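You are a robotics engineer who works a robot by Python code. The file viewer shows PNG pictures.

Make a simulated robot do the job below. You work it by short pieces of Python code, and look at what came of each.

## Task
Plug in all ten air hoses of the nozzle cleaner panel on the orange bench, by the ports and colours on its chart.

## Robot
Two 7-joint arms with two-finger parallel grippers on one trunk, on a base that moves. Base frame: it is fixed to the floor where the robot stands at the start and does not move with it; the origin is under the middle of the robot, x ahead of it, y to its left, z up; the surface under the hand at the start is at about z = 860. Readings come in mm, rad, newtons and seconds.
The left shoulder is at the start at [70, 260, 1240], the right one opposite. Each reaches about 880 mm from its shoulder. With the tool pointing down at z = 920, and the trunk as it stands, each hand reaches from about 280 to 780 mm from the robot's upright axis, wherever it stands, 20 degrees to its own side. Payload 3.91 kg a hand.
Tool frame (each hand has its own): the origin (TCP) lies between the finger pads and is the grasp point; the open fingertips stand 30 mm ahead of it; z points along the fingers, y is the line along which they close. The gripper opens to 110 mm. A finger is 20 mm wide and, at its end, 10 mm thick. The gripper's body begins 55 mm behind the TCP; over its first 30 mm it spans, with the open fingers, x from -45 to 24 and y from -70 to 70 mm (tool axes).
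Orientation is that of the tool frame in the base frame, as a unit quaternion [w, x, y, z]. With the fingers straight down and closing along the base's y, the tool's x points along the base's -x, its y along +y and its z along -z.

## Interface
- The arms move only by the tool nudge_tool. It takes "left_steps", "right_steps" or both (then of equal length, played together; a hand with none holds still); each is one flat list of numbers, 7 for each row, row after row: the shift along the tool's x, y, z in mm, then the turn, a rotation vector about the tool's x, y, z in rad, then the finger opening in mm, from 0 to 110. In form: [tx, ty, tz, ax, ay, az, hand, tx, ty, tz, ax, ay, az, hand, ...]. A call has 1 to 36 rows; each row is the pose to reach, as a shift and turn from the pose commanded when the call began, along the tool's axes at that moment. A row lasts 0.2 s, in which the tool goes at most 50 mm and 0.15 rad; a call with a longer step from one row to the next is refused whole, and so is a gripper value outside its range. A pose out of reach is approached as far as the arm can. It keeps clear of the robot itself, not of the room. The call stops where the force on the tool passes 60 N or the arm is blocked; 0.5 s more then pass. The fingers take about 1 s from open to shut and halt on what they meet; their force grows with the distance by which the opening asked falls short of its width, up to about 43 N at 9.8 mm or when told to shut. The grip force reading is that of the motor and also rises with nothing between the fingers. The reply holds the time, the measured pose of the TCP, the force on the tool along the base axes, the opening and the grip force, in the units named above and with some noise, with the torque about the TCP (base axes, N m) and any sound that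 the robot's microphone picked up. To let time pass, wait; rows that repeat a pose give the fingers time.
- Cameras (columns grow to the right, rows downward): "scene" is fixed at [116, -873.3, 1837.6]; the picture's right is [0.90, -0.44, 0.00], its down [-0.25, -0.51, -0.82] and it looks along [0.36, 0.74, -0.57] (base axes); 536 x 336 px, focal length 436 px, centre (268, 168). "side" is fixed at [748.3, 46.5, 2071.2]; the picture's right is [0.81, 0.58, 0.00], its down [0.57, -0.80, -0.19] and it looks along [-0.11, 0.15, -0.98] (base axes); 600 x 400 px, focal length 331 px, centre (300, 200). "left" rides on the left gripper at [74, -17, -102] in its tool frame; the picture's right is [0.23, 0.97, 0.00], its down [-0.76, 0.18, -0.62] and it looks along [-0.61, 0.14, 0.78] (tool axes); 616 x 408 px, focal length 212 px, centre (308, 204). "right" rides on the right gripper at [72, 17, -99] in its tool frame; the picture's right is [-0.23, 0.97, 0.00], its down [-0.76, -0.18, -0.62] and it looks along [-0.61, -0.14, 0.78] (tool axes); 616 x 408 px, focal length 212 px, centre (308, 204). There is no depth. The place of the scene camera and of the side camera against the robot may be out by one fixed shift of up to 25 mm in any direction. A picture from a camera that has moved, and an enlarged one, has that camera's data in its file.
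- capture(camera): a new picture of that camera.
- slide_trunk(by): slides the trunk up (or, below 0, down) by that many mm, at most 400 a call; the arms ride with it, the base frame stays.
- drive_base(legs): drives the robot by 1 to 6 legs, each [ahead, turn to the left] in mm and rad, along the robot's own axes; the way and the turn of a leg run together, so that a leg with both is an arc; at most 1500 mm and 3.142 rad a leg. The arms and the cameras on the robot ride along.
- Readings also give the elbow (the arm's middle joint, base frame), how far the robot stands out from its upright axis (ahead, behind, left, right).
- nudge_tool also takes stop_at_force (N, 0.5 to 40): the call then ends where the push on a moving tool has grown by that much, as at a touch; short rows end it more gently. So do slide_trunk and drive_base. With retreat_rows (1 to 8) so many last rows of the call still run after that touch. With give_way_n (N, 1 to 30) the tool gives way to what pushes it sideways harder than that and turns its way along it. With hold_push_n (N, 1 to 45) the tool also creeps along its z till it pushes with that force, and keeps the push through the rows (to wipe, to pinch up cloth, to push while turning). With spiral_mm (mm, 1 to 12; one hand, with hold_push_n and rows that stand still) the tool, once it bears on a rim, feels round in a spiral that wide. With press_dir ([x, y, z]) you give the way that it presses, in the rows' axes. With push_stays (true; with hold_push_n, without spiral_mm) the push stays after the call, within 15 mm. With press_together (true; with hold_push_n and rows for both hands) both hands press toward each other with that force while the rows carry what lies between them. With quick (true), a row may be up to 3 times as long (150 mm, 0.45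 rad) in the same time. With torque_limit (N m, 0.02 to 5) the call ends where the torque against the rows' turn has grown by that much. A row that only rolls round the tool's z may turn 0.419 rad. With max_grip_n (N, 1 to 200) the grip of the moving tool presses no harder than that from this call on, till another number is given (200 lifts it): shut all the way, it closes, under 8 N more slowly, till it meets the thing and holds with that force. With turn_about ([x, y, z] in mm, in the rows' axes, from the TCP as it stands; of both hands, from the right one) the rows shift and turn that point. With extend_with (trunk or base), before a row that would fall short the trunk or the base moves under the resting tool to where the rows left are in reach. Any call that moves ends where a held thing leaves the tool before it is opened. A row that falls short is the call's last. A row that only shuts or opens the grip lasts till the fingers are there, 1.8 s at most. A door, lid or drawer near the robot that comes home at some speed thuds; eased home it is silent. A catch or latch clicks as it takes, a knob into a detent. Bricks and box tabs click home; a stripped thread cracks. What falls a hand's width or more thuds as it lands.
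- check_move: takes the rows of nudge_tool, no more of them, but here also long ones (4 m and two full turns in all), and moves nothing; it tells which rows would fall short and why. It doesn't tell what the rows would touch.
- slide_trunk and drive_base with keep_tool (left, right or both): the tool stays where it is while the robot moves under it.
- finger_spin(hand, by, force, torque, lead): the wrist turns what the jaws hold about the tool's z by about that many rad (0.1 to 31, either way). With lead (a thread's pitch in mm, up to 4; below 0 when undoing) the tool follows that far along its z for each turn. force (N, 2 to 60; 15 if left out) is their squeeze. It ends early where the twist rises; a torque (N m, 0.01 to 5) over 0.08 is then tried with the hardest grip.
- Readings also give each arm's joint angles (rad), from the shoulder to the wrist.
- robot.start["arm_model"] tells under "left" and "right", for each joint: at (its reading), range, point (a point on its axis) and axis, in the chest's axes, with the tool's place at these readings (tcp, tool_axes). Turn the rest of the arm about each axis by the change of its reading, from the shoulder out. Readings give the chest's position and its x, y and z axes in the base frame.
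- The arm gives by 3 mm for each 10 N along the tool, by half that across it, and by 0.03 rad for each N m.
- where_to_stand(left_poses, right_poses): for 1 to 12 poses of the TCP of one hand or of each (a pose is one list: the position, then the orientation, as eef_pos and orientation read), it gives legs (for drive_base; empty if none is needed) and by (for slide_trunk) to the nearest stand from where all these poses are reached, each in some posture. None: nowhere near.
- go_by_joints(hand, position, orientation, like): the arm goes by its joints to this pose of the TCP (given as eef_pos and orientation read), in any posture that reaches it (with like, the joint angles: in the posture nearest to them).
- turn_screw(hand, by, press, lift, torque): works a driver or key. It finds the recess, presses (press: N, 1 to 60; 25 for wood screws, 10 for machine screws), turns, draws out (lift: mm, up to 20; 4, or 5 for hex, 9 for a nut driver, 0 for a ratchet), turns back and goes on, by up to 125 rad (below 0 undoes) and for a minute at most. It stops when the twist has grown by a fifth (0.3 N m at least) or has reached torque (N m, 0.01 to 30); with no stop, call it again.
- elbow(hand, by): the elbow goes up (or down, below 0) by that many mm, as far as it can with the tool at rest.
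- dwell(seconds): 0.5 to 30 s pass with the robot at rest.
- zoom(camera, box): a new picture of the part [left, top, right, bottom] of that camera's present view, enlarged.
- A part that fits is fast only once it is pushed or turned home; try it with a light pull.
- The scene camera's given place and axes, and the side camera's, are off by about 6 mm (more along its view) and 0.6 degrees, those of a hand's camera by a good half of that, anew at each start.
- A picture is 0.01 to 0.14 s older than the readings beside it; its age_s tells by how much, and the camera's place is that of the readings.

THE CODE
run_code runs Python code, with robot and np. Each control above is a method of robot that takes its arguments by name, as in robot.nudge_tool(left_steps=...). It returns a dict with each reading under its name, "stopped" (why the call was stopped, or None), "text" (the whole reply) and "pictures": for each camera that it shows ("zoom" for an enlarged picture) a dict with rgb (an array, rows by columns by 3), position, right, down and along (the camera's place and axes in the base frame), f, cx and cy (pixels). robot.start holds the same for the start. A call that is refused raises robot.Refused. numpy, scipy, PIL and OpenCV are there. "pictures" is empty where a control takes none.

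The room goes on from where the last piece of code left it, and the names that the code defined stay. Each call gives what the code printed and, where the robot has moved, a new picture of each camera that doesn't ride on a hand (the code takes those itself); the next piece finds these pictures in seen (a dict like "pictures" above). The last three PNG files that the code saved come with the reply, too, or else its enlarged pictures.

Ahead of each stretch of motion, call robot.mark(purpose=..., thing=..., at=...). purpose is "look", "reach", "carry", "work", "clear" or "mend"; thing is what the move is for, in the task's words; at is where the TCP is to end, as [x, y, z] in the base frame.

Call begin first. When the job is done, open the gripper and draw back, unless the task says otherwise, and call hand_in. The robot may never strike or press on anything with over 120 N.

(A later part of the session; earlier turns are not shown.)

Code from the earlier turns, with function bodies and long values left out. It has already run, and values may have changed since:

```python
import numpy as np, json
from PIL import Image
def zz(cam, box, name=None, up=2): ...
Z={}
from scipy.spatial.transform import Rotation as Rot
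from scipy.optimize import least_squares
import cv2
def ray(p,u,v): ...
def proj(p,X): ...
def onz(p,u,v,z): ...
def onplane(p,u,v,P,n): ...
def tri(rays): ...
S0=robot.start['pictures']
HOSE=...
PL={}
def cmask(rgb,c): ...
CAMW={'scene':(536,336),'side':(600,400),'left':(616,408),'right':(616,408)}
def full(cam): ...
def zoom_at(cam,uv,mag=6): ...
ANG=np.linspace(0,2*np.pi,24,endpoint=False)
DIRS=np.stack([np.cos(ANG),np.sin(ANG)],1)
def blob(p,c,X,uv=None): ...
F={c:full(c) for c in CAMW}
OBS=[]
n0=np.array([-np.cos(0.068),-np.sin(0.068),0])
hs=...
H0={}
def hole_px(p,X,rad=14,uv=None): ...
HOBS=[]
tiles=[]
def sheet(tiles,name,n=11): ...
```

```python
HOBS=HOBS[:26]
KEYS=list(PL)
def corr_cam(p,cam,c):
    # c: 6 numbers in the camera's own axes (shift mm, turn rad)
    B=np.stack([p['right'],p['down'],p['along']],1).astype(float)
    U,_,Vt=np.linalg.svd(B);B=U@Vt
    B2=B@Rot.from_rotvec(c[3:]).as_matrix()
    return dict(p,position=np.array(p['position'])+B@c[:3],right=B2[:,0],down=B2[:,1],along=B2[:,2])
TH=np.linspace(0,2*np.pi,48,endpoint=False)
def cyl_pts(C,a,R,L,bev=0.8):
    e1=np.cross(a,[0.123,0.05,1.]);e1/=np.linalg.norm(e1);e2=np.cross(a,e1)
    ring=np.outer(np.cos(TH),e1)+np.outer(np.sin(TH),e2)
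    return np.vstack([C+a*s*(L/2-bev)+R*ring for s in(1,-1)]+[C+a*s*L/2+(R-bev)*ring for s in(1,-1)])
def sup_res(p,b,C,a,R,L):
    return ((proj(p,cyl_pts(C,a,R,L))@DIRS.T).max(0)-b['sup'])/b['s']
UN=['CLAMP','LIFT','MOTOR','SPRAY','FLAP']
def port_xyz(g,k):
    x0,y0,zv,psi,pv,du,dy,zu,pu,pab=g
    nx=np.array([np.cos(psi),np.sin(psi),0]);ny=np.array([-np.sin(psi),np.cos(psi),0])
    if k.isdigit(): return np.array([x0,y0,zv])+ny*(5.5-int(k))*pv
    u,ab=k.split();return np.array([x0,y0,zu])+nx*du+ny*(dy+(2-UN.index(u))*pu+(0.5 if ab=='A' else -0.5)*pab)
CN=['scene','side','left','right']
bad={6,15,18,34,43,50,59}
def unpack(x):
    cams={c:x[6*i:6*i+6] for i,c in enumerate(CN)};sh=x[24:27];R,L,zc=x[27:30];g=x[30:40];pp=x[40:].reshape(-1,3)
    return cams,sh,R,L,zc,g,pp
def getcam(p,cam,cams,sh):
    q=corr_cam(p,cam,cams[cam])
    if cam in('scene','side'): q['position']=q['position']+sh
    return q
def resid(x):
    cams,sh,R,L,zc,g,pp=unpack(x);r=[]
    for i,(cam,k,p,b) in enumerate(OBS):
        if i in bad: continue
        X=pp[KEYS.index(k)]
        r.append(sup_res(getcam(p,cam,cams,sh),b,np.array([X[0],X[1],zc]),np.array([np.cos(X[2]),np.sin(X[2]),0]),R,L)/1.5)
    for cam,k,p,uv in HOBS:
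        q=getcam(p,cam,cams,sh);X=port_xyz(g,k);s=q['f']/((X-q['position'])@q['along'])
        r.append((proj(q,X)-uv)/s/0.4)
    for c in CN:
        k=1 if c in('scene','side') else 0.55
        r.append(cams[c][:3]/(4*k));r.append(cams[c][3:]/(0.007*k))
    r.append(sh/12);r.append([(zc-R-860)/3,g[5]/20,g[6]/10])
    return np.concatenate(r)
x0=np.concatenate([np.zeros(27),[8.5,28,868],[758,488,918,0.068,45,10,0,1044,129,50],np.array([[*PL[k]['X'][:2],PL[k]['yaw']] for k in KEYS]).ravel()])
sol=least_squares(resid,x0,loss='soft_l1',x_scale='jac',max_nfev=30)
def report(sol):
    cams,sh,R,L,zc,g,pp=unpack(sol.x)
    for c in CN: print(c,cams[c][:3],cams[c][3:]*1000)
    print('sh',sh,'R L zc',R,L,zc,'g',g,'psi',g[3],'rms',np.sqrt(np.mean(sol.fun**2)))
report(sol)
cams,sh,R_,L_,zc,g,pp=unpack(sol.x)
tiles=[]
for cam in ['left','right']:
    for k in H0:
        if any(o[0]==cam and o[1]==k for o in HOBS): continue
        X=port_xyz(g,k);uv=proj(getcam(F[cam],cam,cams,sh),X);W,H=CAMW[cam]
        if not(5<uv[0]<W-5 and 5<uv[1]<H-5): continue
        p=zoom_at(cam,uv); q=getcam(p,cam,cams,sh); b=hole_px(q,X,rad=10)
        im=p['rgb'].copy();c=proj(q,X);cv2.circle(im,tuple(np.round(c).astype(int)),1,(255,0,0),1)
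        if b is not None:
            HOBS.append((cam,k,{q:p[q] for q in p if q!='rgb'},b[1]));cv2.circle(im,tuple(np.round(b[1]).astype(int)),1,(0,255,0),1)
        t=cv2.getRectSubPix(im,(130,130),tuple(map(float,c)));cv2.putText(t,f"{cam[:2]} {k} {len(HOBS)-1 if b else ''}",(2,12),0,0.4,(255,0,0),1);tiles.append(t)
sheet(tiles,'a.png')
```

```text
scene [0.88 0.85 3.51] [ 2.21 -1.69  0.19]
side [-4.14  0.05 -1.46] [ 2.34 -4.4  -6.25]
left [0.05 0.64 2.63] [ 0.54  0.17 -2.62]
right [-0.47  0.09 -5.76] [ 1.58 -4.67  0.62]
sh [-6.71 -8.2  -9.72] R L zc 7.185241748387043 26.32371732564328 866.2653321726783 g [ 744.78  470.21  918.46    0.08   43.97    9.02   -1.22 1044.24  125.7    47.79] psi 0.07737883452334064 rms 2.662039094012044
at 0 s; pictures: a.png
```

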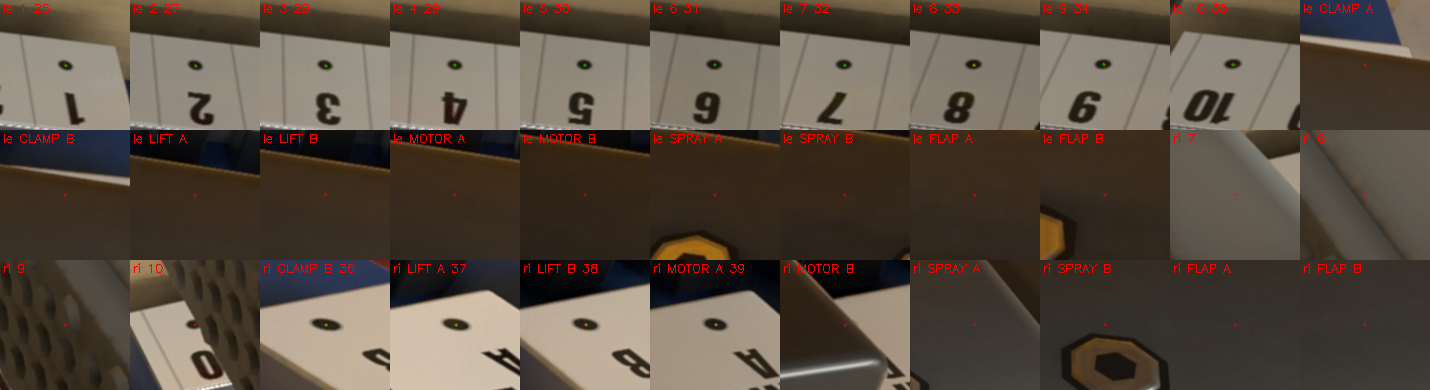

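```python
def perobs(x):
    cams,sh,R,L,zc,g,pp=unpack(x);out=[]
    for i,(cam,k,p,b) in enumerate(OBS):
        X=pp[KEYS.index(k)]
        r=sup_res(getcam(p,cam,cams,sh),b,np.array([X[0],X[1],zc]),np.array([np.cos(X[2]),np.sin(X[2]),0]),R,L)
        out.append((i,cam,k,round(float(np.sqrt(np.mean(r**2))),2)))
    return out
print([o for o in perobs(sol.x) if o[3]>0.7])
bad|={o[0] for o in perobs(sol.x) if o[3]>2}
sol=least_squares(resid,sol.x,loss='soft_l1',x_scale='jac',max_nfev=30);report(sol)
print([o for o in perobs(sol.x) if o[3]>0.7])
cams,sh,R_,L_,zc,g,pp=unpack(sol.x)
for k,X in zip(KEYS,pp): print(k,PL[k]['c'],X[:2],round(np.degrees(X[2]),1))
for k in H0: print(k,port_xyz(g,k))
```

```text
[(0, 'scene', 'H1L', 2.18), (1, 'scene', 'H1R', 0.79), (2, 'scene', 'H2L', 1.55), (3, 'scene', 'H2R', 0.79), (4, 'scene', 'H3L', 1.51), (6, 'scene', 'H4L', 6.71), (7, 'scene', 'H4R', 0.73), (8, 'scene', 'H5L', 1.54), (9, 'scene', 'H5R', 1.09), (10, 'scene', 'H6L', 1.99), (11, 'scene', 'H6R', 0.73), (12, 'scene', 'H7L', 1.75), (14, 'scene', 'H8L', 1.67), (15, 'scene', 'H9L', 547.56), (17, 'scene', 'H10R', 0.92), (18, 'side', 'H1L', 3.69), (19, 'side', 'H1R', 0.92), (22, 'side', 'H3L', 0.77), (24, 'side', 'H4L', 0.77), (25, 'side', 'H4R', 0.85), (26, 'side', 'H5L', 0.72), (27, 'side', 'H5R', 1.43), (28, 'side', 'H6L', 0.73), (32, 'side', 'H8L', 0.82), (33, 'side', 'H8R', 0.86), (34, 'side', 'H9L', 521.69), (35, 'side', 'H9R', 1.04), (38, 'left', 'H1L', 0.9), (40, 'left', 'H2R', 1.38), (41, 'left', 'H3L', 0.73), (42, 'left', 'H4L', 1.0), (43, 'left', 'H4R', 10.47), (45, 'left', 'H5R', 31.36), (46, 'left', 'H6L', 0.79), (47, 'left', 'H6R', 1.06), (49, 'left', 'H8L', 1.17), (50, 'left', 'H9L', 2320.63), (52, 'right', 'H1L', 1.55), (53, 'right', 'H1R', 1.14), (54, 'right', 'H2L',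 1.85), (59, 'right', 'H4R', 1.21), (60, 'right', 'H5L', 2.08), (61, 'right', 'H5R', 1.0), (62, 'right', 'H6L', 3.12), (64, 'right', 'H7L', 1.19), (68, 'right', 'H9R', 1.15)]
scene [1.79 1.79 2.64] [ 2.28 -0.72  0.83]
side [-3.44 -1.28 -1.83] [-0.37 -3.79 -5.51]
left [-0.39  0.67  3.32] [-0.69  1.04 -2.67]
right [-0.12 -0.2  -7.14] [ 0.45 -5.55  1.44]
sh [-8.65 -7.48 -7.82] R L zc 7.266144489358775 26.39153125993269 866.759646225072 g [ 745.56  470.51  918.94    0.08   44.06    9.57   -0.27 1044.39  126.05   47.91] psi 0.07578188840317202 rms 0.6104779009626959
[(0, 'scene', 'H1L', 2.36), (1, 'scene', 'H1R', 0.79), (2, 'scene', 'H2L', 1.62), (3, 'scene', 'H2R', 0.74), (4, 'scene', 'H3L', 1.56), (6, 'scene', 'H4L', 6.79), (8, 'scene', 'H5L', 1.69), (9, 'scene', 'H5R', 1.2), (10, 'scene', 'H6L', 2.13), (11, 'scene', 'H6R', 0.76), (12, 'scene', 'H7L', 1.85), (14, 'scene', 'H8L', 1.7), (15, 'scene', 'H9L', 938.45), (17, 'scene', 'H10R', 0.98), (18, 'side', 'H1L', 3.69), (19, 'side', 'H1R', 0.85), (24, 'side', 'H4L', 0.71), (25, 'side', 'H4R', 0.8), (32, 'side', 'H8L', 0.74), (33, 'side', 'H8R', 0.79), (34, 'side', 'H9L', 12616.49), (35, 'side', 'H9R', 0.98), (36, 'side', 'H10L', 0.77), (40, 'left', 'H2R', 1.11), (42, 'left', 'H4L', 0.93), (43, 'left', 'H4R', 11.73), (45, 'left', 'H5R', 33.7), (46, 'left', 'H6L', 0.73), (47, 'left', 'H6R', 0.87), (49, 'left', 'H8L', 0.93), (50, 'left', 'H9L', 1593.35), (52, 'right', 'H1L', 1.7), (53, 'right', 'H1R', 1.08), (54, 'right', 'H2L', 1.96), (59, 'right', 'H4R', 1.19), (60, 'right', 'H5L', 2.41), (62, 'right', 'H6L', 3.55), (64, 'right', 'H7L', 1.27), (68, 'right', 'H9R', 1.09)]
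H1L yellow [652.83 722.52] 91.0
H1R yellow [695.91 150.27] -87.3
H2L red [619.54 702.2 ] 91.6
H2R red [666.37 130.38] -85.2
H3L red [614.47 393.43] 92.6
H3R red [ 658.87 -177.81] -86.3
H4L yellow [571.19 317.05] 94.8
H4R yellow [ 614.09 -254.61] -86.3
H5L blue [580.   717.71] 83.5
H5R blue [509.94 150.31] -105.4
H6L blue [523.1  740.39] 80.5
H6R blue [545.   169.22] -81.9
H7L blue [436.79 453.77] 93.0
H7R blue [ 480.16 -117.71] -85.7
H8L yellow [408.62 281.98] 90.5
H8R yellow [ 418.93 -290.82] -89.9
H9L yellow [ -2745.53 -20293.59] 45551.8
H9R yellow [384.59   7.33] -85.5
H10L blue [288.56 709.39] 94.1
H10R blue [340.01 137.73] -85.3
1 [730.55 668.23 918.94]
2 [733.88 624.29 918.94]
3 [737.22 580.35 918.94]
4 [740.55 536.42 918.94]
5 [743.89 492.48 918.94]
6 [747.23 448.54 918.94]
7 [750.56 404.6  918.94]
8 [753.9  360.66 918.94]
9 [757.23 316.72 918.94]
10 [760.57 272.79 918.94]
CLAMP A [ 734.22  746.22 1044.39]
CLAMP B [ 737.85  698.45 1044.39]
LIFT A [ 743.77  620.53 1044.39]
LIFT B [ 747.39  572.76 1044.39]
MOTOR A [ 753.31  494.85 1044.39]
MOTOR B [ 756.94  447.07 1044.39]
SPRAY A [ 762.85  369.16 1044.39]
SPRAY B [ 766.48  321.39 1044.39]
FLAP A [ 772.4   243.47 1044.39]
FLAP B [ 776.02  195.7  1044.39]
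at 0 s; pictures: none, as the robot has not moved
```

```python
PL['H9L']['X']=onz(getcam(Z['t1'],'side',cams,sh),544/2,262/2,867.5);PL['H9L']['yaw']=np.radians(90)
for k,X in zip(KEYS,pp):
    if k!='H9L': PL[k]['X']=np.array([X[0],X[1],867.5]);PL[k]['yaw']=X[2]
print(PL['H9L'])
G=g.copy();CAMS={c:v.copy() for c,v in cams.items()};SH=sh.copy()
AM={h:{k:np.array(v,float) for k,v in robot.start['arm_model'][h].items()} for h in('left','right')}
def rodr(a,t):
    K=np.array([[0,-a[2],a[1]],[a[2],0,-a[0]],[-a[1],a[0],0]]);return np.eye(3)+np.sin(t)*K+(1-np.cos(t))*K@K
for h in AM: AM[h]['axis']/=np.linalg.norm(AM[h]['axis'],axis=1)[:,None]
def fk(h,q):
    m=AM[h];R=np.eye(3);t=np.zeros(3);P=[];A=[]
    for i in range(7):
        P.append(R@m['point'][i]+t);A.append(R@m['axis'][i])
        Ri=rodr(m['axis'][i],q[i]-m['at'][i]);t=t+R@(m['point'][i]-Ri@m['point'][i]);R=R@Ri
    return R@m['tcp']+t,R@m['tool_axes'].T,np.array(P),np.array(A)
def ik(h,p,Rt,q0,it=60,null=0.05):
    m=AM[h];lo,hi=m['range'].T;q=np.array(q0,float);mid=(lo+hi)/2;hw=(hi-lo)/2
    for _ in range(it):
        x,R,P,A=fk(h,q);e=np.r_[(p-x)/300,Rot.from_matrix(Rt@R.T).as_rotvec()]
        J=np.vstack([np.cross(A,x-P).T/300,A.T]);Ji=J.T@np.linalg.inv(J@J.T+1e-3*np.eye(6))
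        u=(q-mid)/hw;dq=Ji@e+((np.eye(7)-np.linalg.pinv(J)@J)@(-null*4*u**5/hw) if _<it-8 else 0)
        dq*=min(1,0.3/max(1e-9,np.abs(dq).max()));q=np.clip(q+dq,lo+0.01,hi-0.01)
    x,R,P,A=fk(h,q);err=np.linalg.norm(p-x)+300*np.linalg.norm(Rot.from_matrix(Rt@R.T).as_rotvec())
    return q,err,np.minimum(q-lo,hi-q),P
TILT=np.radians(33)
def toolR(yaw,tilt=TILT):
    a=np.array([np.cos(yaw),np.sin(yaw),0]);up=np.array([0,0,1.])
    z=a*np.sin(tilt)-up*np.cos(tilt);x=-a*np.cos(tilt)-up*np.sin(tilt)
    return np.stack([x,np.cross(z,x),z],1)
for h in AM:
    m=AM[h];print(h,[np.linalg.norm(m['point'][i+1]-m['point'][i]).round(1) for i in range(6)])
rng=np.random.default_rng(0)
def sols(h,p,Rt,chest,n=12):
    out=[]
    for i in range(n):
        lo,hi=AM[h]['range'].T;q0=AM[h]['at'] if i==0 else rng.uniform(lo,hi)
        q,e,mg,P=ik(h,p-chest,Rt,q0,it=70)
        if e<2 and not any(np.abs(q-o[0]).max()<0.3 for o in out): out.append((q,mg.min(),P[3]+chest))
    return out
ch=np.array([0,400,1240.])
for h,p,yw in [('left',[700,650,945],0.076),('left',[650,700,890],np.pi/2),('left',[600,180,890],-np.pi/2),('right',[720,300,945],0.076),('right',[600,330,890],np.pi/2),('right',[600,-200,890],-np.pi/2)]:
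    print(h,p,round(yw,2))
    for q,mg,el in sols(h,np.array(p,float),toolR(yw),ch): print('   ',q,round(mg,2),el)
```

```text
{'c': 'yellow', 'X': array([339.41, 579.86, 867.5 ]), 'yaw': np.float64(1.5707963267948966)}
left [np.float64(72.4), np.float64(113.5), np.float64(266.7), np.float64(234.1), np.float64(77.5), np.float64(55.0)]
right [np.float64(72.4), np.float64(113.5), np.float64(266.7), np.float64(234.1), np.float64(77.6), np.float64(55.0)]
left [700, 650, 945] 0.08
left [650, 700, 890] 1.57
    [ 0.85  0.2  -0.65  1.14  0.12 -2.    1.75] 0.01 [ 366.41  717.48 1009.97]
    [ 1.56 -0.03 -2.48  0.75 -1.34  0.25 -2.34] 0.08 [ 447.61  631.53 1213.12]
    [ 0.83  0.16 -0.46  1.12 -0.3  -2.    2.05] 0.01 [ 365.15  707.02 1006.  ]
left [600, 180, 890] -1.57
right [720, 300, 945] 0.08
    [ 0.78 -0.2  -0.36  1.25  0.73 -1.46 -0.4 ] 0.2 [349.04 224.53 996.99]
    [ 1.47  0.2  -1.62  1.16 -1.06 -0.49  2.33] 0.4 [ 444.75   93.47 1200.75]
right [600, 330, 890] 1.57
    [ 1.53  0.35 -1.98  1.34 -0.63  0.34  1.11] 0.58 [ 434.17   36.34 1211.29]
    [ 1.31  0.37 -1.51  1.26 -1.03  0.16  0.85] 0.44 [ 422.35   31.76 1148.75]
    [ 0.65 -0.36  0.15  1.36  0.51 -1.99 -1.95] 0.02 [308.71 267.86 974.09]
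right [600, -200, 890] -1.57
    [ 1.57  0.62 -2.28  0.88 -1.2  -0.11 -2.79] 0.22 [ 392.37  -59.94 1220.85]
    [ 1.2   0.02  1.19  0.88  1.2  -0.11 -0.71] 0.26 [ 426.61  101.97 1115.42]
    [ 1.32 -0.01  1.51  0.97  1.01  0.11 -0.91] 0.39 [ 437.08  113.06 1146.98]
    [ 0.7   0.57 -0.08  1.12 -0.51 -1.72  1.79] 0.29 [ 300.21  -60.96 1014.35]
at 0 s; pictures: none, as the robot has not moved
```

```python
for h,p,yw in [('left',[700,650,945],0.076),('left',[700,750,1070],0.076),('left',[700,450,945],0.076),('left',[400,700,890],np.pi/2),('left',[550,700,890],np.pi/2),('left',[450,200,890],-np.pi/2),('right',[600,150,890],-np.pi/2),('right',[720,450,1070],0.076)]:
    print(h,p,round(yw,2))
    for q,mg,el in sols(h,np.array(p,float),toolR(yw),ch,n=50): print('   ',q,round(mg,2),el)
```

```text
left [700, 650, 945] 0.08
    [ 0.67  0.03  0.02  1.49 -0.51 -1.59  0.55] 0.42 [329.54 673.19 963.32]
    [ 1.42  0.53 -1.51  1.39 -1.13 -0.57  2.35] 0.34 [ 407.99  825.09 1189.03]
    [ 0.65  0.03 -0.1   1.52  0.03 -1.59  0.13] 0.41 [323.72 669.71 957.84]
    [ 0.69  0.02 -0.24  1.47  0.7  -1.59 -0.39] 0.42 [333.77 661.52 967.03]
    [ 1.61  0.5  -1.91  1.43 -0.94 -0.4   2.53] 0.47 [ 416.69  814.52 1244.98]
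    [ 0.71  0.04  0.07  1.44 -0.87 -1.58  0.86] 0.43 [340.43 678.67 974.29]
left [700, 750, 1070] 0.08
    [-1.11  2.52  0.89  1.5  -0.85 -0.07  2.53] 0.04 [ 367.65  859.95 1364.67]
    [ 0.87  0.18 -0.1   1.54  0.56 -1.87 -0.43] 0.14 [ 375.68  723.74 1024.19]
    [ 1.78 -0.39  1.74  1.44  1.18 -0.27 -2.52] 0.01 [ 425.23  545.38 1309.61]
    [ 1.78  0.71 -1.75  1.44 -1.15 -0.25  2.35] 0.32 [ 371.28  883.19 1299.38]
    [ 0.87  0.03  0.28  1.56 -0.33 -1.86  0.1 ] 0.15 [ 378.94  680.76 1020.42]
    [ 1.93 -0.34  2.04  1.48  0.97 -0.14 -2.65] 0.06 [ 417.78  560.   1355.02]
left [700, 450, 945] 0.08
    [ 1.36  0.06 -1.36  1.06 -1.27 -0.76  2.45] 0.2 [ 442.56  651.55 1167.65]
    [ 0.8  -0.16 -0.64  1.25  0.65 -1.54  0.08] 0.25 [ 354.19  583.15 1000.34]
    [ 0.85 -0.08 -0.47  1.25 -0.65 -1.54  1.19] 0.32 [ 370.84  615.43 1012.83]
    [ 0.92 -0.07 -0.48  1.17 -0.96 -1.49  1.5 ] 0.33 [ 385.29  620.12 1032.39]
    [ 1.21  0.04 -1.02  1.04 -1.32 -1.03  2.23] 0.15 [ 430.72  647.1  1122.45]
    [ 0.79 -0.12 -0.61  1.29  0.35 -1.56  0.34] 0.28 [353.94 597.   996.05]
left [400, 700, 890] 1.57
    [ 1.78  0.15 -2.48  2.12 -1.26 -0.08 -1.29] 0.08 [ 443.97  696.71 1294.12]
left [550, 700, 890] 1.57
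    [ 1.73  0.13 -2.45  1.48 -1.29  0.08 -1.85] 0.11 [ 446.7   690.37 1276.04]
left [450, 200, 890] -1.57
    [ 1.25 -0.14 -1.57  1.36 -0.96 -0.23  1.33] 0.26 [ 422.02  577.44 1124.3 ]
    [ 1.47 -0.18 -1.92  1.42 -0.65 -0.06  1.57] 0.23 [ 434.62  565.2  1193.11]
right [600, 150, 890] -1.57
    [ 1.66 -0.04 -2.46  1.12 -1.33  0.22 -2.03] 0.11 [ 448.05  172.73 1249.06]
right [720, 450, 1070] 0.08
    [ 1.18 -0.3  -0.37  0.91 -0.87 -1.55  1.28] 0.1 [ 412.64  261.31 1130.92]
    [ 1.08 -0.37 -0.55  1.01  0.53 -1.61  0.06] 0.03 [ 388.52  290.7  1099.17]
    [ 1.67 -0.23 -1.51  0.67 -1.26 -0.38  2.32] 0.17 [ 429.25  256.48 1277.22]
    [ 1.09 -0.32 -0.41  1.04 -0.36 -1.62  0.8 ] 0.09 [ 398.3   268.66 1099.72]
    [ 1.52 -0.23 -1.02  0.63 -1.31 -0.85  2.05] 0.16 [ 432.77  251.41 1237.94]
at 0 s; pictures: none, as the robot has not moved
```

```python
def brodr(a,t):
    K=np.array([[0,-a[2],a[1]],[a[2],0,-a[0]],[-a[1],a[0],0]]);return np.eye(3)+np.sin(t)[:,None,None]*K+(1-np.cos(t))[:,None,None]*(K@K)
def bfk(h,q):
    m=AM[h];N=len(q);R=np.tile(np.eye(3),(N,1,1));t=np.zeros((N,3));P=np.zeros((N,7,3));A=np.zeros((N,7,3))
    for i in range(7):
        P[:,i]=R@m['point'][i]+t;A[:,i]=R@m['axis'][i]
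        Ri=brodr(m['axis'][i],q[:,i]-m['at'][i]);t=t+np.einsum('nij,nj->ni',R,m['point'][i]-Ri@m['point'][i]);R=R@Ri
    return R@m['tcp']+t,R@m['tool_axes'].T,P,A
def bik(h,p,Rt,q,it=60,null=0.2):
    lo,hi=AM[h]['range'].T;mid=(lo+hi)/2;q=q.copy()
    for k in range(it):
        x,R,P,A=bfk(h,q);e=np.hstack([(p-x)/300,Rot.from_matrix(Rt@R.transpose(0,2,1)).as_rotvec()])
        J=np.concatenate([np.cross(A,x[:,None]-P).transpose(0,2,1)/300,A.transpose(0,2,1)],1)
        Ji=J.transpose(0,2,1)@np.linalg.inv(J@J.transpose(0,2,1)+(1e-3 if k<it-8 else 1e-5)*np.eye(6))
        dq=np.einsum('nij,nj->ni',Ji,e)
        if k<it-8:
            gr=null*(np.exp(-(q-lo)/0.25)-np.exp(-(hi-q)/0.25));dq+=gr-np.einsum('nij,nj->ni',Ji@J,gr)
        dq*=np.minimum(1,0.35/np.maximum(1e-9,np.abs(dq).max(1)))[:,None];q=np.clip(q+dq,lo+0.005,hi-0.005)
    x,R,P,A=bfk(h,q);err=np.linalg.norm(p-x,axis=1)+300*np.linalg.norm(Rot.from_matrix(Rt@R.transpose(0,2,1)).as_rotvec(),axis=1)
    return q,err,np.minimum(q-lo,hi-q).min(1),P
seeds={'left':np.array([[1.5,.4,-1.7,1.4,-1,-.4,s] for s in(-2,0,2.3)]),'right':np.array([[1.5,.4,-1.7,1.4,-1,-.4,s] for s in(-2,0,2.3)])}
def rmap(h,yaw,z,cz,xs,ys):
    XX,YY=np.meshgrid(xs,ys,indexing='ij');p=np.stack([XX.ravel(),YY.ravel(),np.full(XX.size,z-cz)],1).astype(float);best=np.full(len(p),-1.)
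    for s in seeds[h]:
        q,e,mg,P=bik(h,p,toolR(yaw)[None],np.tile(s,(len(p),1)))
        ok=(e<2)&(P[:,3,2]+cz>1030)&(q[:,2]<-0.6);best=np.where(ok,np.maximum(best,mg),best)
    print(h,'yaw',round(np.degrees(yaw)),'z',z,'chest',cz);print('     '+' '.join(f'{y:5d}' for y in ys))
    for x,row in zip(xs,best.reshape(XX.shape)): print(f'{x:4d} '+' '.join('    .' if v<0 else f'{v:5.2f}' for v in row))
xs=list(range(200,801,100));ys=list(range(-400,801,100))
for cz in(1240,1140):
    rmap('left',-np.pi/2,890,cz,xs,ys);rmap('left',np.pi/2,890,cz,xs,ys);rmap('left',0,945,cz,xs,ys);rmap('left',0,1070,cz,xs,ys)
zz('side',[0,60,260,300],'a.png');zz('scene',[0,100,330,336],'b.png');zz('right',[130,0,430,200],'c.png');
```

```text
left yaw -90 z 890 chest 1240
      -400  -300  -200  -100     0   100   200   300   400   500   600   700   800
 200     .     .  0.04  0.19     .     .     .     .  0.19  0.48  0.59  0.04  0.07
 300     .     .  0.20  0.41  0.19  0.07  0.07  0.17  0.37  0.50  0.26  0.14     .
 400     .     .  0.27  0.53  0.48  0.37  0.37  0.46  0.56  0.43  0.31     .     .
 500     .     .  0.23  0.51  0.70  0.70  0.68  0.63  0.56  0.46  0.14     .     .
 600     .     .  0.01  0.36  0.62  0.70  0.67  0.62  0.54  0.18     .     .     .
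 700     .     .     .     .  0.28  0.45  0.41  0.22     .     .     .     .     .
 800     .     .     .     .     .     .     .     .     .     .     .     .     .
left yaw 90 z 890 chest 1240
      -400  -300  -200  -100     0   100   200   300   400   500   600   700   800
 200     .     .     .     .     .     .     .     .     .     .     .  0.15  0.13
 300     .     .     .     .     .  0.02  0.19  0.06  0.01     .     .  0.15     .
 400     .     .     .     .     .  0.09  0.18  0.14  0.09  0.06  0.08  0.19  0.15
 500     .     .     .     .     .  0.10  0.14  0.14  0.12  0.12  0.17  0.12  0.38
 600     .     .     .     .  0.01     .  0.06  0.10  0.12  0.16  0.22  0.00     .
 700     .     .     .     .     .     .  0.24     .     .     .     .     .     .
 800     .     .     .     .     .     .     .     .     .     .     .     .     .
left yaw 0 z 945 chest 1240
      -400  -300  -200  -100     0   100   200   300   400   500   600   700   800
 200     .     .     .     .     .     .     .     .     .     .  0.30  0.42  0.54
 300     .     .     .     .     .     .     .     .     .  0.08  0.37  0.61  0.72
 400     .     .     .     .     .  0.08     .     .  0.05  0.26  0.54  0.83  0.78
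 500     .     .     .  0.01  0.21  0.32  0.06  0.14  0.36  0.54  0.70  0.72  0.69
 600     .     .     .  0.06  0.05  0.01  0.18  0.44  0.54  0.63  0.68  0.69     .
 700     .     .     .  0.09  0.29  0.34  0.43  0.52  0.59  0.65  0.69     .     .
 800     .     .     .     .     .  0.38  0.55  0.60  0.56  0.12     .     .     .
left yaw 0 z 1070 chest 1240
      -400  -300  -200  -100     0   100   200   300   400   500   600   700   800
 200     .     .     .     .     .     .     .     .     .     .  0.18  0.27  0.42
 300     .     .     .     .     .     .     .     .     .     .  0.29  0.50  0.61
 400     .     .     .     .  0.12     .     .     .     .  0.16  0.42  0.47  0.19
 500     .     .     .  0.03  0.25  0.29  0.11     .  0.26  0.25  0.27  0.29  0.34
 600     .     .     .  0.01  0.08     .  0.03  0.28  0.37  0.39  0.41  0.43     .
 700     .     .     .  0.03  0.22  0.28  0.35  0.40  0.44  0.47  0.49     .     .
 800     .     .     .     .     .  0.37  0.41  0.45  0.50  0.22     .     .     .
left yaw -90 z 890 chest 1140
      -400  -300  -200  -100     0   100   200   300   400   500   600   700   800
 200     .     .     .  0.06     .     .     .     .  0.02  0.35  0.57  0.62  0.11
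 300     .     .  0.15  0.26  0.03     .     .     .  0.23  0.27  0.02     .     .
 400     .     .  0.25  0.51  0.34  0.23  0.22  0.32  0.35  0.18  0.06     .     .
 500     .     .  0.25  0.52  0.67  0.60  0.60  0.53  0.43  0.31     .     .     .
 600     .     .  0.09  0.40  0.65  0.65  0.61  0.54  0.46  0.12     .     .     .
 700     .     .     .  0.09  0.37  0.55  0.48  0.28     .     .     .     .     .
 800     .     .     .     .     .     .     .     .     .     .     .     .     .
left yaw 90 z 890 chest 1140
      -400  -300  -200  -100     0   100   200   300   400   500   600   700   800
 200     .     .     .     .     .     .     .     .     .     .     .  0.26  0.15
 300     .     .     .     .     .  0.06  0.03     .     .     .     .     .     .
 400     .     .     .     .     .  0.11  0.24  0.17  0.09  0.00     .     .  0.04
 500     .     .     .     .     .  0.10  0.17  0.14  0.09  0.05  0.05  0.11  0.14
 600     .     .     .     .     .     .  0.07  0.09  0.08  0.09  0.14  0.15     .
 700     .     .     .     .     .  0.10     .     .     .     .     .     .     .
 800     .     .     .     .     .     .     .     .     .     .     .     .     .
left yaw 0 z 945 chest 1140
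      -400  -300  -200  -100     0   100   200   300   400   500   600   700   800
 200     .     .     .     .     .     .     .     .     .     .  0.19  0.28  0.44
 300     .     .     .     .     .     .     .     .     .     .  0.29  0.52  0.64
 400     .     .     .     .  0.08     .     .     .     .  0.17  0.48  0.52  0.32
 500     .     .     .  0.02  0.24  0.30  0.12     .  0.27  0.31  0.36  0.37  0.39
 600     .     .     .  0.01  0.08     .  0.04  0.31  0.40  0.43  0.45  0.47     .
 700     .     .     .  0.05  0.23  0.29  0.36  0.42  0.46  0.50  0.53     .     .
 800     .     .     .     .     .  0.38  0.43  0.47  0.53  0.25     .     .     .
left yaw 0 z 1070 chest 1140
      -400  -300  -200  -100     0   100   200   300   400   500   600   700   800
 200     .     .     .     .     .     .     .     .     .     .  0.16  0.21  0.33
 300     .     .     .     .  0.06     .     .     .     .     .  0.33  0.39  0.48
 400     .     .     .  0.05  0.26  0.02     .     .     .     .     .     .     .
 500     .     .     .  0.07  0.30  0.22  0.03     .  0.19  0.10  0.06  0.07  0.18
 600     .     .     .  0.01  0.06     .  0.04  0.27  0.30  0.28  0.27  0.28     .
 700     .     .     .     .  0.22  0.27  0.32  0.35  0.37  0.37  0.38     .     .
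 800     .     .     .     .     .  0.22  0.37  0.39  0.41     .     .     .     .
at 0 s; pictures: a.png, b.png, c.png
```

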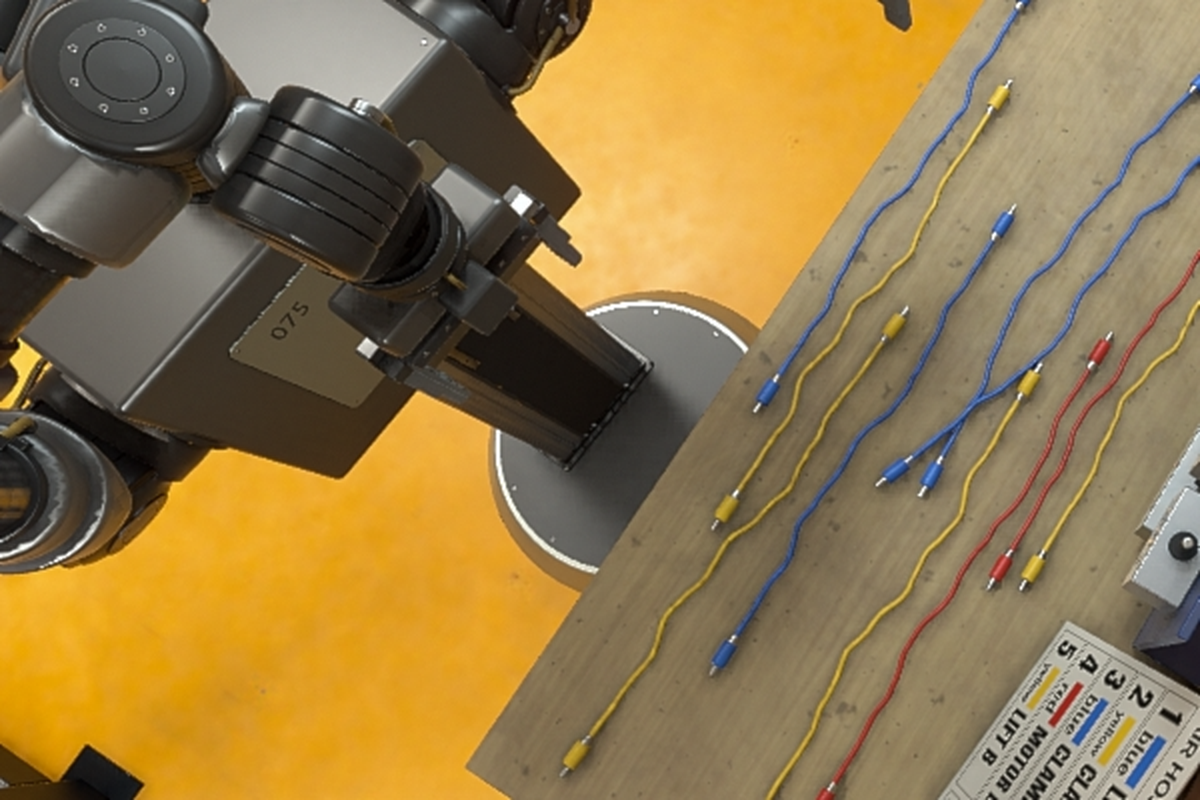

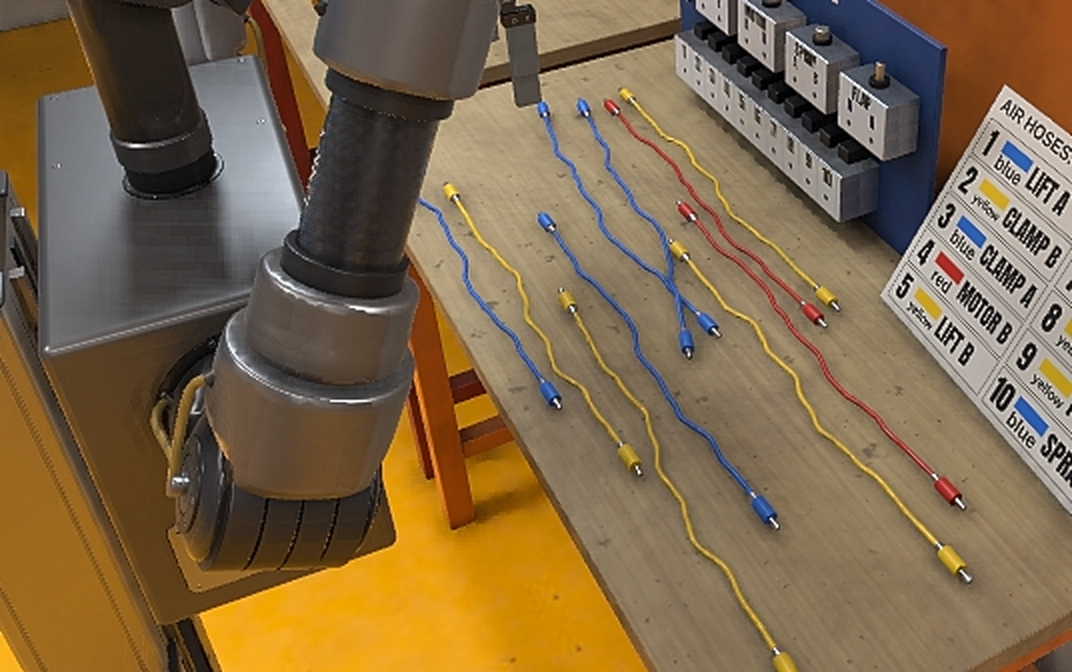

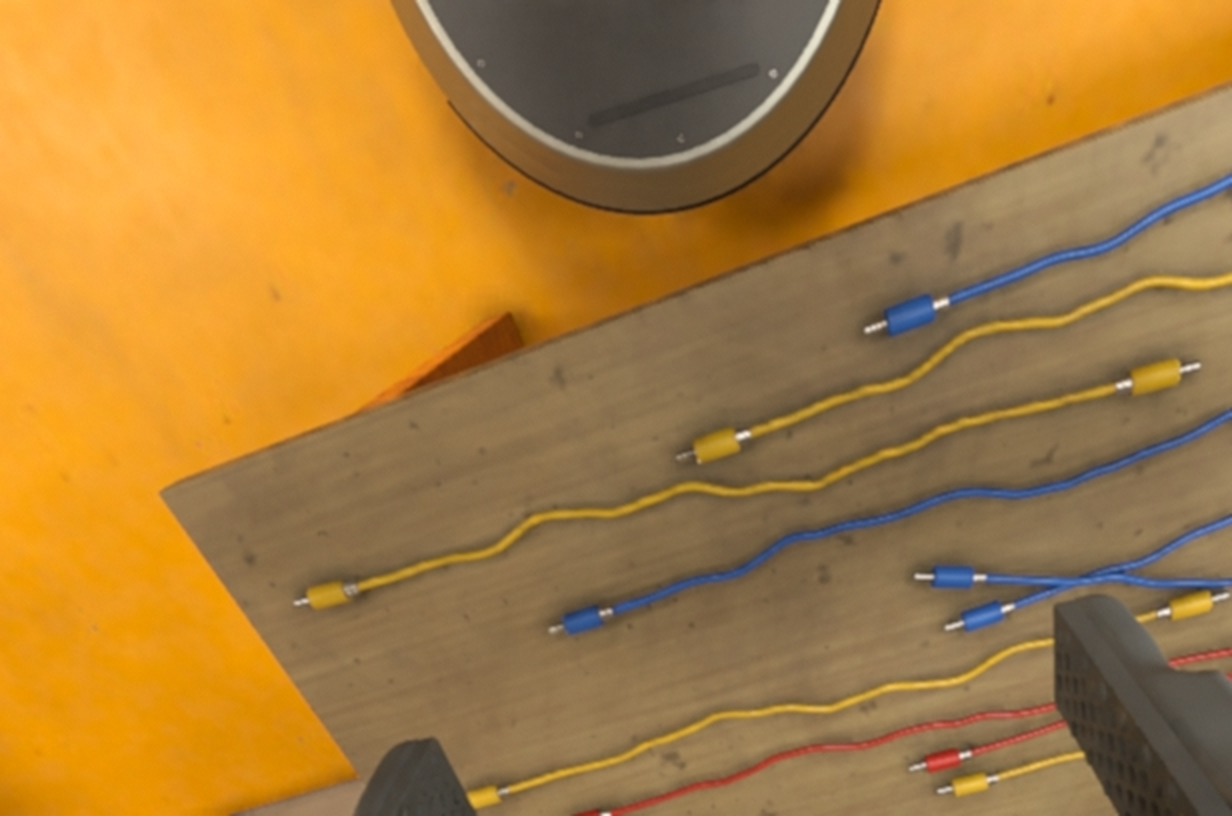

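```python
def cz(cam,box,name=None,up=2): return getcam(zz(cam,box,name,up),cam,CAMS,SH)
pa=cz('side',[0,60,260,300]);pb=cz('scene',[0,100,330,336]);pc=cz('right',[130,0,430,200])
print('chest top FR',tri([ray(pa,122/2,412/2),ray(pb,325/2,295/2)]))
print('chest bottom FR',tri([ray(pa,345/2,476/2),ray(pb,395/2,545/2)]))
print('chest top FL',tri([ray(pa,438/2,42/2),ray(pb,252/2,57/2)]))
print('leg L',onz(pb,450/2,528/2,0),onz(pb,473/2,520/2,0),'other bench leg',onz(pb,424/2,478/2,0))
print('leg R',onz(pc,510/2,312/2,0),onz(pc,523/2,345/2,0))
q=getcam(S0['side'],'side',CAMS,SH)
for uv in [(140,290),(316,31),(466,108),(325,20)]: print(uv,onz(q,*uv,860))
print('column',onz(pa,567/2,470/2,250),onz(pa,652/2,365/2,250))
zz('scene',[100,150,260,310],'a.png');zz('side',[0,0,600,400],'b.png');zz('left',[308,0,616,204],'c.png');
```

```text
chest top FR (array([ 127.44, -176.84, 1309.99]), [1.6496457426149334, 1.6496457426149047])
chest bottom FR (array([ 132.11, -172.15, 1053.94]), [1.1279822569548934, 1.1279822569547904])
chest top FL (array([ 128.16,  167.59, 1322.25]), [0.8193515056417727, 0.8193515056418337])
leg L [266.44 786.67   0.  ] [310.26 786.64   0.  ] other bench leg [251.87 932.29  -0.  ]
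leg R [ 350.9 -308.3    0. ] [ 395.29 -305.85    0.  ]
(140, 290) [ 330.39 -369.86  860.  ]
(316, 31) [240.29 832.99 860.  ]
(466, 108) [912.04 897.5  860.  ]
(325, 20) [240.93 896.49 860.  ]
column [ -54.84 -113.09  250.  ] [-54.39 111.66 250.  ]
at 0 s; pictures: a.png, b.png, c.png
```

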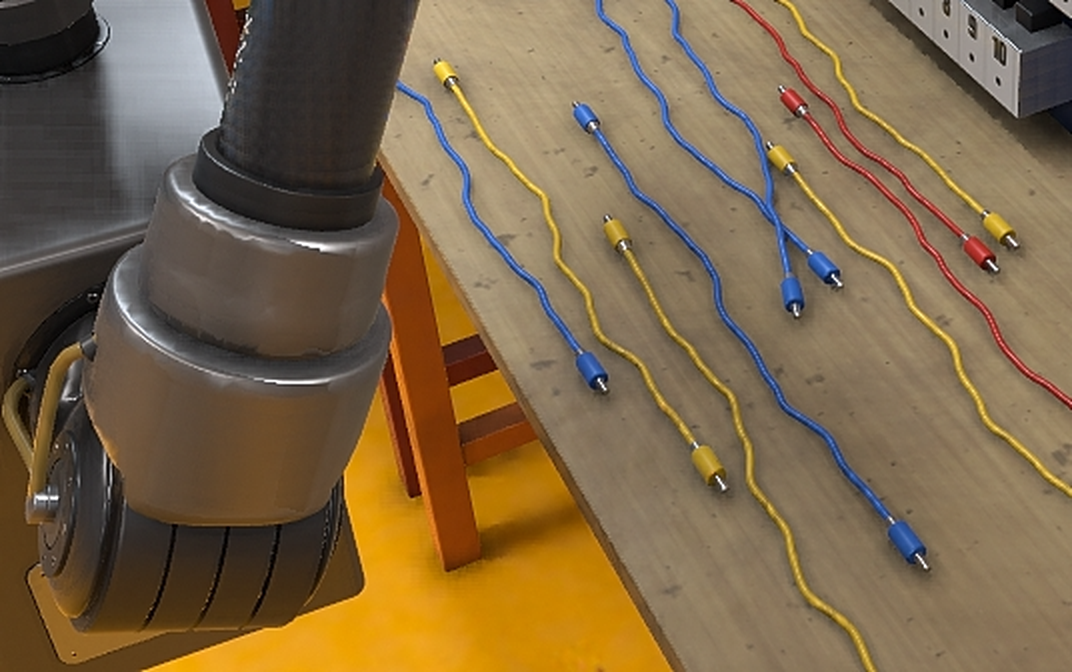

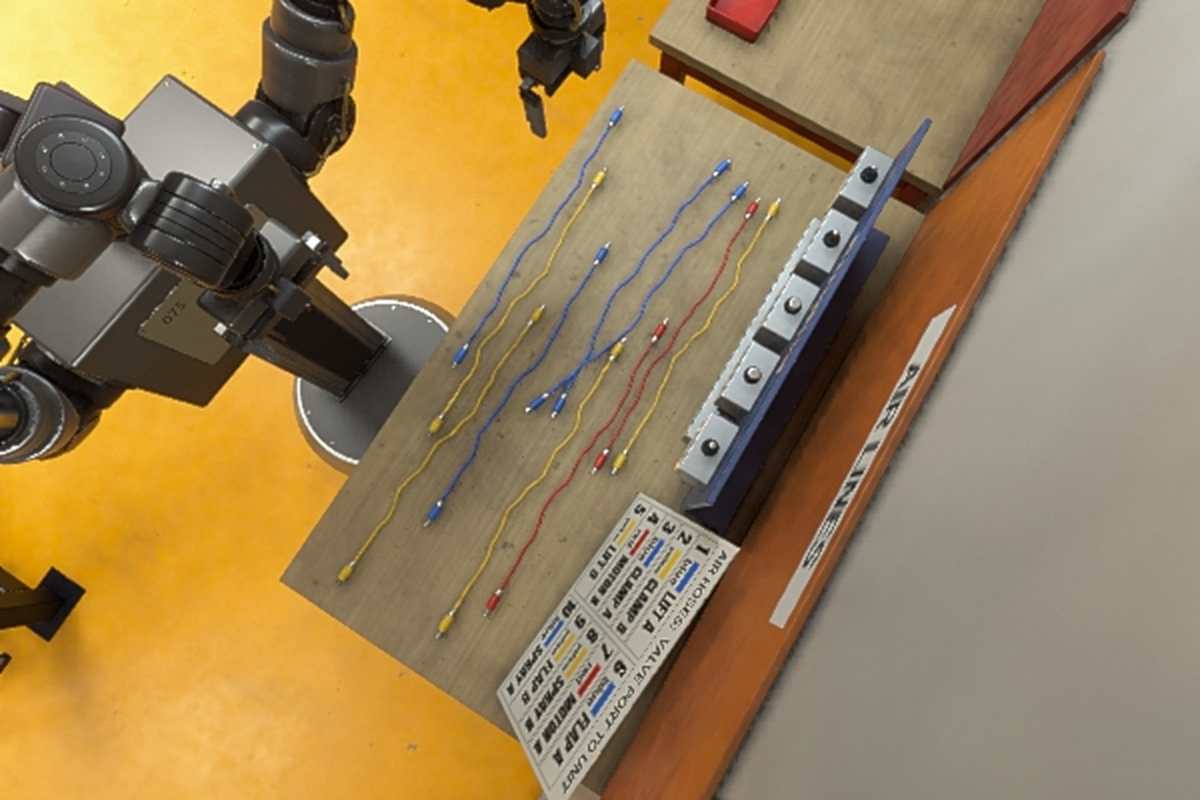

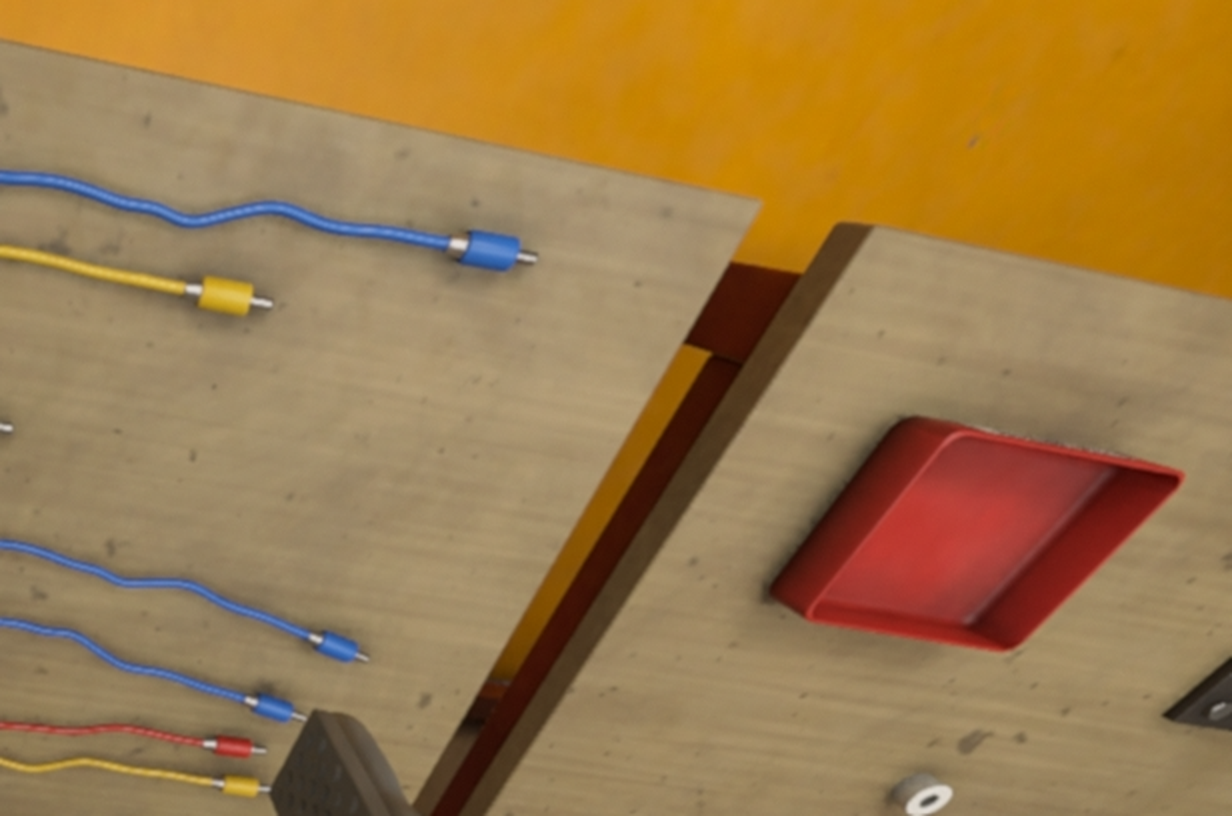

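```python
def tcp_for(C,yaw,tilt=TILT):
    # TCP pose with the finger-end centre 1 mm below / at the plug body's centre
    Rt=toolR(yaw,tilt);return np.array(C,float)+[0,0,-0.5]-Rt[:,2]*30,Rt
PSI=G[3];NX=np.array([np.cos(PSI),np.sin(PSI),0]);NY=np.array([-np.sin(PSI),np.cos(PSI),0])
def stand_eval(h,poses,stands):
    ps=[];Rs=[];czs=[]
    for bx,by,hd,c in stands:
        Rz=Rot.from_euler('z',hd).as_matrix()
        for p,Rt in poses: ps.append(Rz.T@(p-[bx,by,c]));Rs.append(Rz.T@Rt);czs.append(c)
    ps=np.array(ps);Rs=np.array(Rs);czs=np.array(czs);best=np.full(len(ps),-1.)
    for s in [[1.5,.4,-1.7,1.4,-1,-.4,1.8],[1.0,.1,-.7,1.3,-.8,-1.2,1.2]]:
        q,e,mg,P=bik(h,ps,Rs,np.tile(s,(len(ps),1)),it=45)
        ok=(e<2)&(P[:,3,2]+czs>1040);best=np.where(ok,np.maximum(best,mg),best)
    return best.reshape(len(stands),-1)
namesA=['H1L','H6L','H10L','H9L','H8L','H4L','H7L','1','2','5','10']
posesA=[tcp_for(PL[k]['X'],PL[k]['yaw']) if k in PL else tcp_for(port_xyz(G,k)-NX*10,PSI) for k in namesA]
st=[(bx,by,np.radians(hd),c) for bx in range(-40,161,25) for by in range(400,801,40) for hd in(-20,-10,0,10,20,30) for c in(1200,1270) if np.hypot(bx-266,by-787)>305]
M=stand_eval('right',posesA,st);print(namesA)
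for i in np.argsort(-M.min(1))[:15]: print(st[i][:2],round(np.degrees(st[i][2])),st[i][3],M[i])
```

```text
['H1L', 'H6L', 'H10L', 'H9L', 'H8L', 'H4L', 'H7L', '1', '2', '5', '10']
(-40, 480) 20 1270 [0.33 0.56 0.53 0.32 0.35 0.7  0.44 0.34 0.43 0.34 0.55]
(-40, 720) 0 1270 [0.29 0.69 0.31 0.35 0.54 0.36 0.65 0.43 0.5  0.57 0.62]
(-40, 600) 10 1270 [0.36 0.64 0.39 0.27 0.6  0.62 0.54 0.4  0.44 0.46 0.64]
(-15, 480) 20 1270 [0.42 0.57 0.48 0.27 0.28 0.71 0.36 0.36 0.43 0.29 0.52]
(-15, 560) 10 1270 [0.32 0.55 0.44 0.26 0.46 0.64 0.47 0.32 0.38 0.4  0.6 ]
(-40, 520) 20 1270 [0.49 0.67 0.46 0.25 0.4  0.68 0.42 0.42 0.49 0.37 0.58]
(-15, 440) 20 1270 [0.25 0.46 0.41 0.36 0.25 0.72 0.4  0.26 0.37 0.27 0.48]
(-40, 640) 10 1270 [0.49 0.72 0.31 0.24 0.67 0.59 0.56 0.44 0.49 0.49 0.66]
(-40, 440) 30 1270 [0.59 0.71 0.55 0.27 0.24 0.76 0.33 0.48 0.55 0.27 0.52]
(10, 520) 10 1270 [0.26 0.45 0.41 0.27 0.34 0.67 0.4  0.24 0.32 0.33 0.54]
(-40, 680) 0 1200 [0.28 0.61 0.24 0.22 0.46 0.46 0.59 0.33 0.38 0.45 0.57]
(-40, 680) 10 1270 [0.6  0.73 0.23 0.22 0.63 0.56 0.59 0.49 0.42 0.52 0.68]
(35, 520) 10 1270 [0.34 0.45 0.34 0.21 0.27 0.68 0.32 0.26 0.31 0.28 0.52]
(-40, 560) 10 1270 [0.21 0.53 0.49 0.33 0.54 0.64 0.54 0.28 0.41 0.56 0.61]
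(-40, 400) 30 1270 [0.41 0.6  0.52 0.36 0.21 0.76 0.38 0.39 0.49 0.25 0.47]
at 0 s; pictures: none, as the robot has not moved
```

```python
namesA=['H1L','H6L','H10L','H9L','H8L','H4L','H7L','1','2','5','10']
posesA=[tcp_for(PL[k]['X'],PL[k]['yaw']) if k in PL else tcp_for(port_xyz(G,k)-NX*10,PSI) for k in namesA]
posesA+=[tcp_for(PL[k]['X']+[0,0,110],PL[k]['yaw']) for k in ['H1L','H10L','H9L','H8L']]+[tcp_for(port_xyz(G,k)-NX*90+[0,0,50],PSI) for k in['1','3','5','10']]
st=[(bx,by,np.radians(hd),c) for bx in (-90,-65,-40,-15) for by in range(520,761,40) for hd in(0,7,14,21) for c in(1240,1290,1340) if np.hypot(bx-266,by-787)>315]
M=stand_eval('right',posesA,st);print(namesA)
for i in np.argsort(-M.min(1))[:12]: print(st[i][:2],round(np.degrees(st[i][2])),st[i][3],M[i])
for i in [j for j in np.argsort(-M.min(1)) if st[j][3]==1240][:4]: print(st[i][:2],round(np.degrees(st[i][2])),st[i][3],M[i])
```

```text
['H1L', 'H6L', 'H10L', 'H9L', 'H8L', 'H4L', 'H7L', '1', '2', '5', '10']
(-40, 680) 7 1340 [0.29 0.73 0.45 0.44 0.77 0.55 0.78 0.51 0.6  0.67 0.81 0.53 0.19 0.17 0.5  0.42 0.37 0.48 0.72]
(-90, 600) 21 1340 [0.17 0.84 0.52 0.45 0.81 0.7  0.71 0.61 0.66 0.68 0.82 0.63 0.27 0.18 0.6  0.49 0.46 0.43 0.71]
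(-65, 640) 14 1340 [0.26 0.78 0.49 0.44 0.83 0.64 0.74 0.56 0.61 0.68 0.82 0.6  0.22 0.17 0.58 0.48 0.34 0.45 0.71]
(-65, 680) 7 1290 [0.19 0.73 0.39 0.38 0.64 0.54 0.71 0.48 0.53 0.6  0.72 0.47 0.17 0.17 0.37 0.28 0.35 0.43 0.61]
(-90, 720) 14 1340 [0.19 0.83 0.43 0.5  0.78 0.3  0.81 0.65 0.72 0.73 0.44 0.6  0.16 0.24 0.44 0.51 0.51 0.57 0.77]
(-15, 600) 7 1340 [0.2  0.55 0.54 0.43 0.71 0.7  0.65 0.33 0.46 0.65 0.77 0.39 0.3  0.16 0.49 0.34 0.41 0.35 0.64]
(-90, 640) 14 1290 [0.16 0.76 0.42 0.38 0.71 0.58 0.72 0.53 0.58 0.61 0.72 0.5  0.21 0.16 0.4  0.25 0.32 0.41 0.6 ]
(-90, 640) 21 1340 [0.42 0.85 0.45 0.42 0.83 0.66 0.74 0.66 0.74 0.68 0.85 0.69 0.18 0.15 0.64 0.46 0.36 0.48 0.76]
(-65, 680) 14 1340 [0.45 0.83 0.42 0.42 0.82 0.57 0.77 0.6  0.67 0.69 0.84 0.68 0.15 0.15 0.53 0.46 0.38 0.5  0.75]
(-65, 560) 21 1340 [0.34 0.75 0.54 0.42 0.66 0.77 0.62 0.54 0.61 0.67 0.79 0.63 0.3  0.15 0.44 0.45 0.23 0.33 0.66]
(-40, 520) 21 1340 [0.4  0.66 0.6  0.42 0.56 0.8  0.55 0.46 0.55 0.68 0.75 0.58 0.36 0.15 0.31 0.42 0.37 0.18 0.59]
(-65, 760) 7 1340 [0.15 0.81 0.42 0.5  0.67 0.14 0.75 0.65 0.66 0.74 0.35 0.6  0.15 0.26 0.39 0.48 0.49 0.59 0.76]
(-90, 600) 14 1240 [0.23 0.7  0.39 0.3  0.62 0.56 0.61 0.41 0.49 0.57 0.61 0.41 0.24 0.14 0.32 0.21 0.26 0.33 0.48]
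(-90, 520) 21 1240 [0.25 0.69 0.49 0.3  0.49 0.61 0.5  0.41 0.5  0.4  0.56 0.43 0.34 0.14 0.35 0.15 0.14 0.18 0.4 ]
(-40, 680) 0 1240 [0.24 0.6  0.31 0.3  0.53 0.47 0.63 0.33 0.44 0.51 0.63 0.32 0.15 0.14 0.34 0.25 0.32 0.39 0.53]
(-65, 640) 7 1240 [0.24 0.65 0.35 0.29 0.56 0.55 0.64 0.37 0.43 0.54 0.62 0.39 0.19 0.13 0.32 0.23 0.29 0.36 0.5 ]
at 0 s; pictures: none, as the robot has not moved
```

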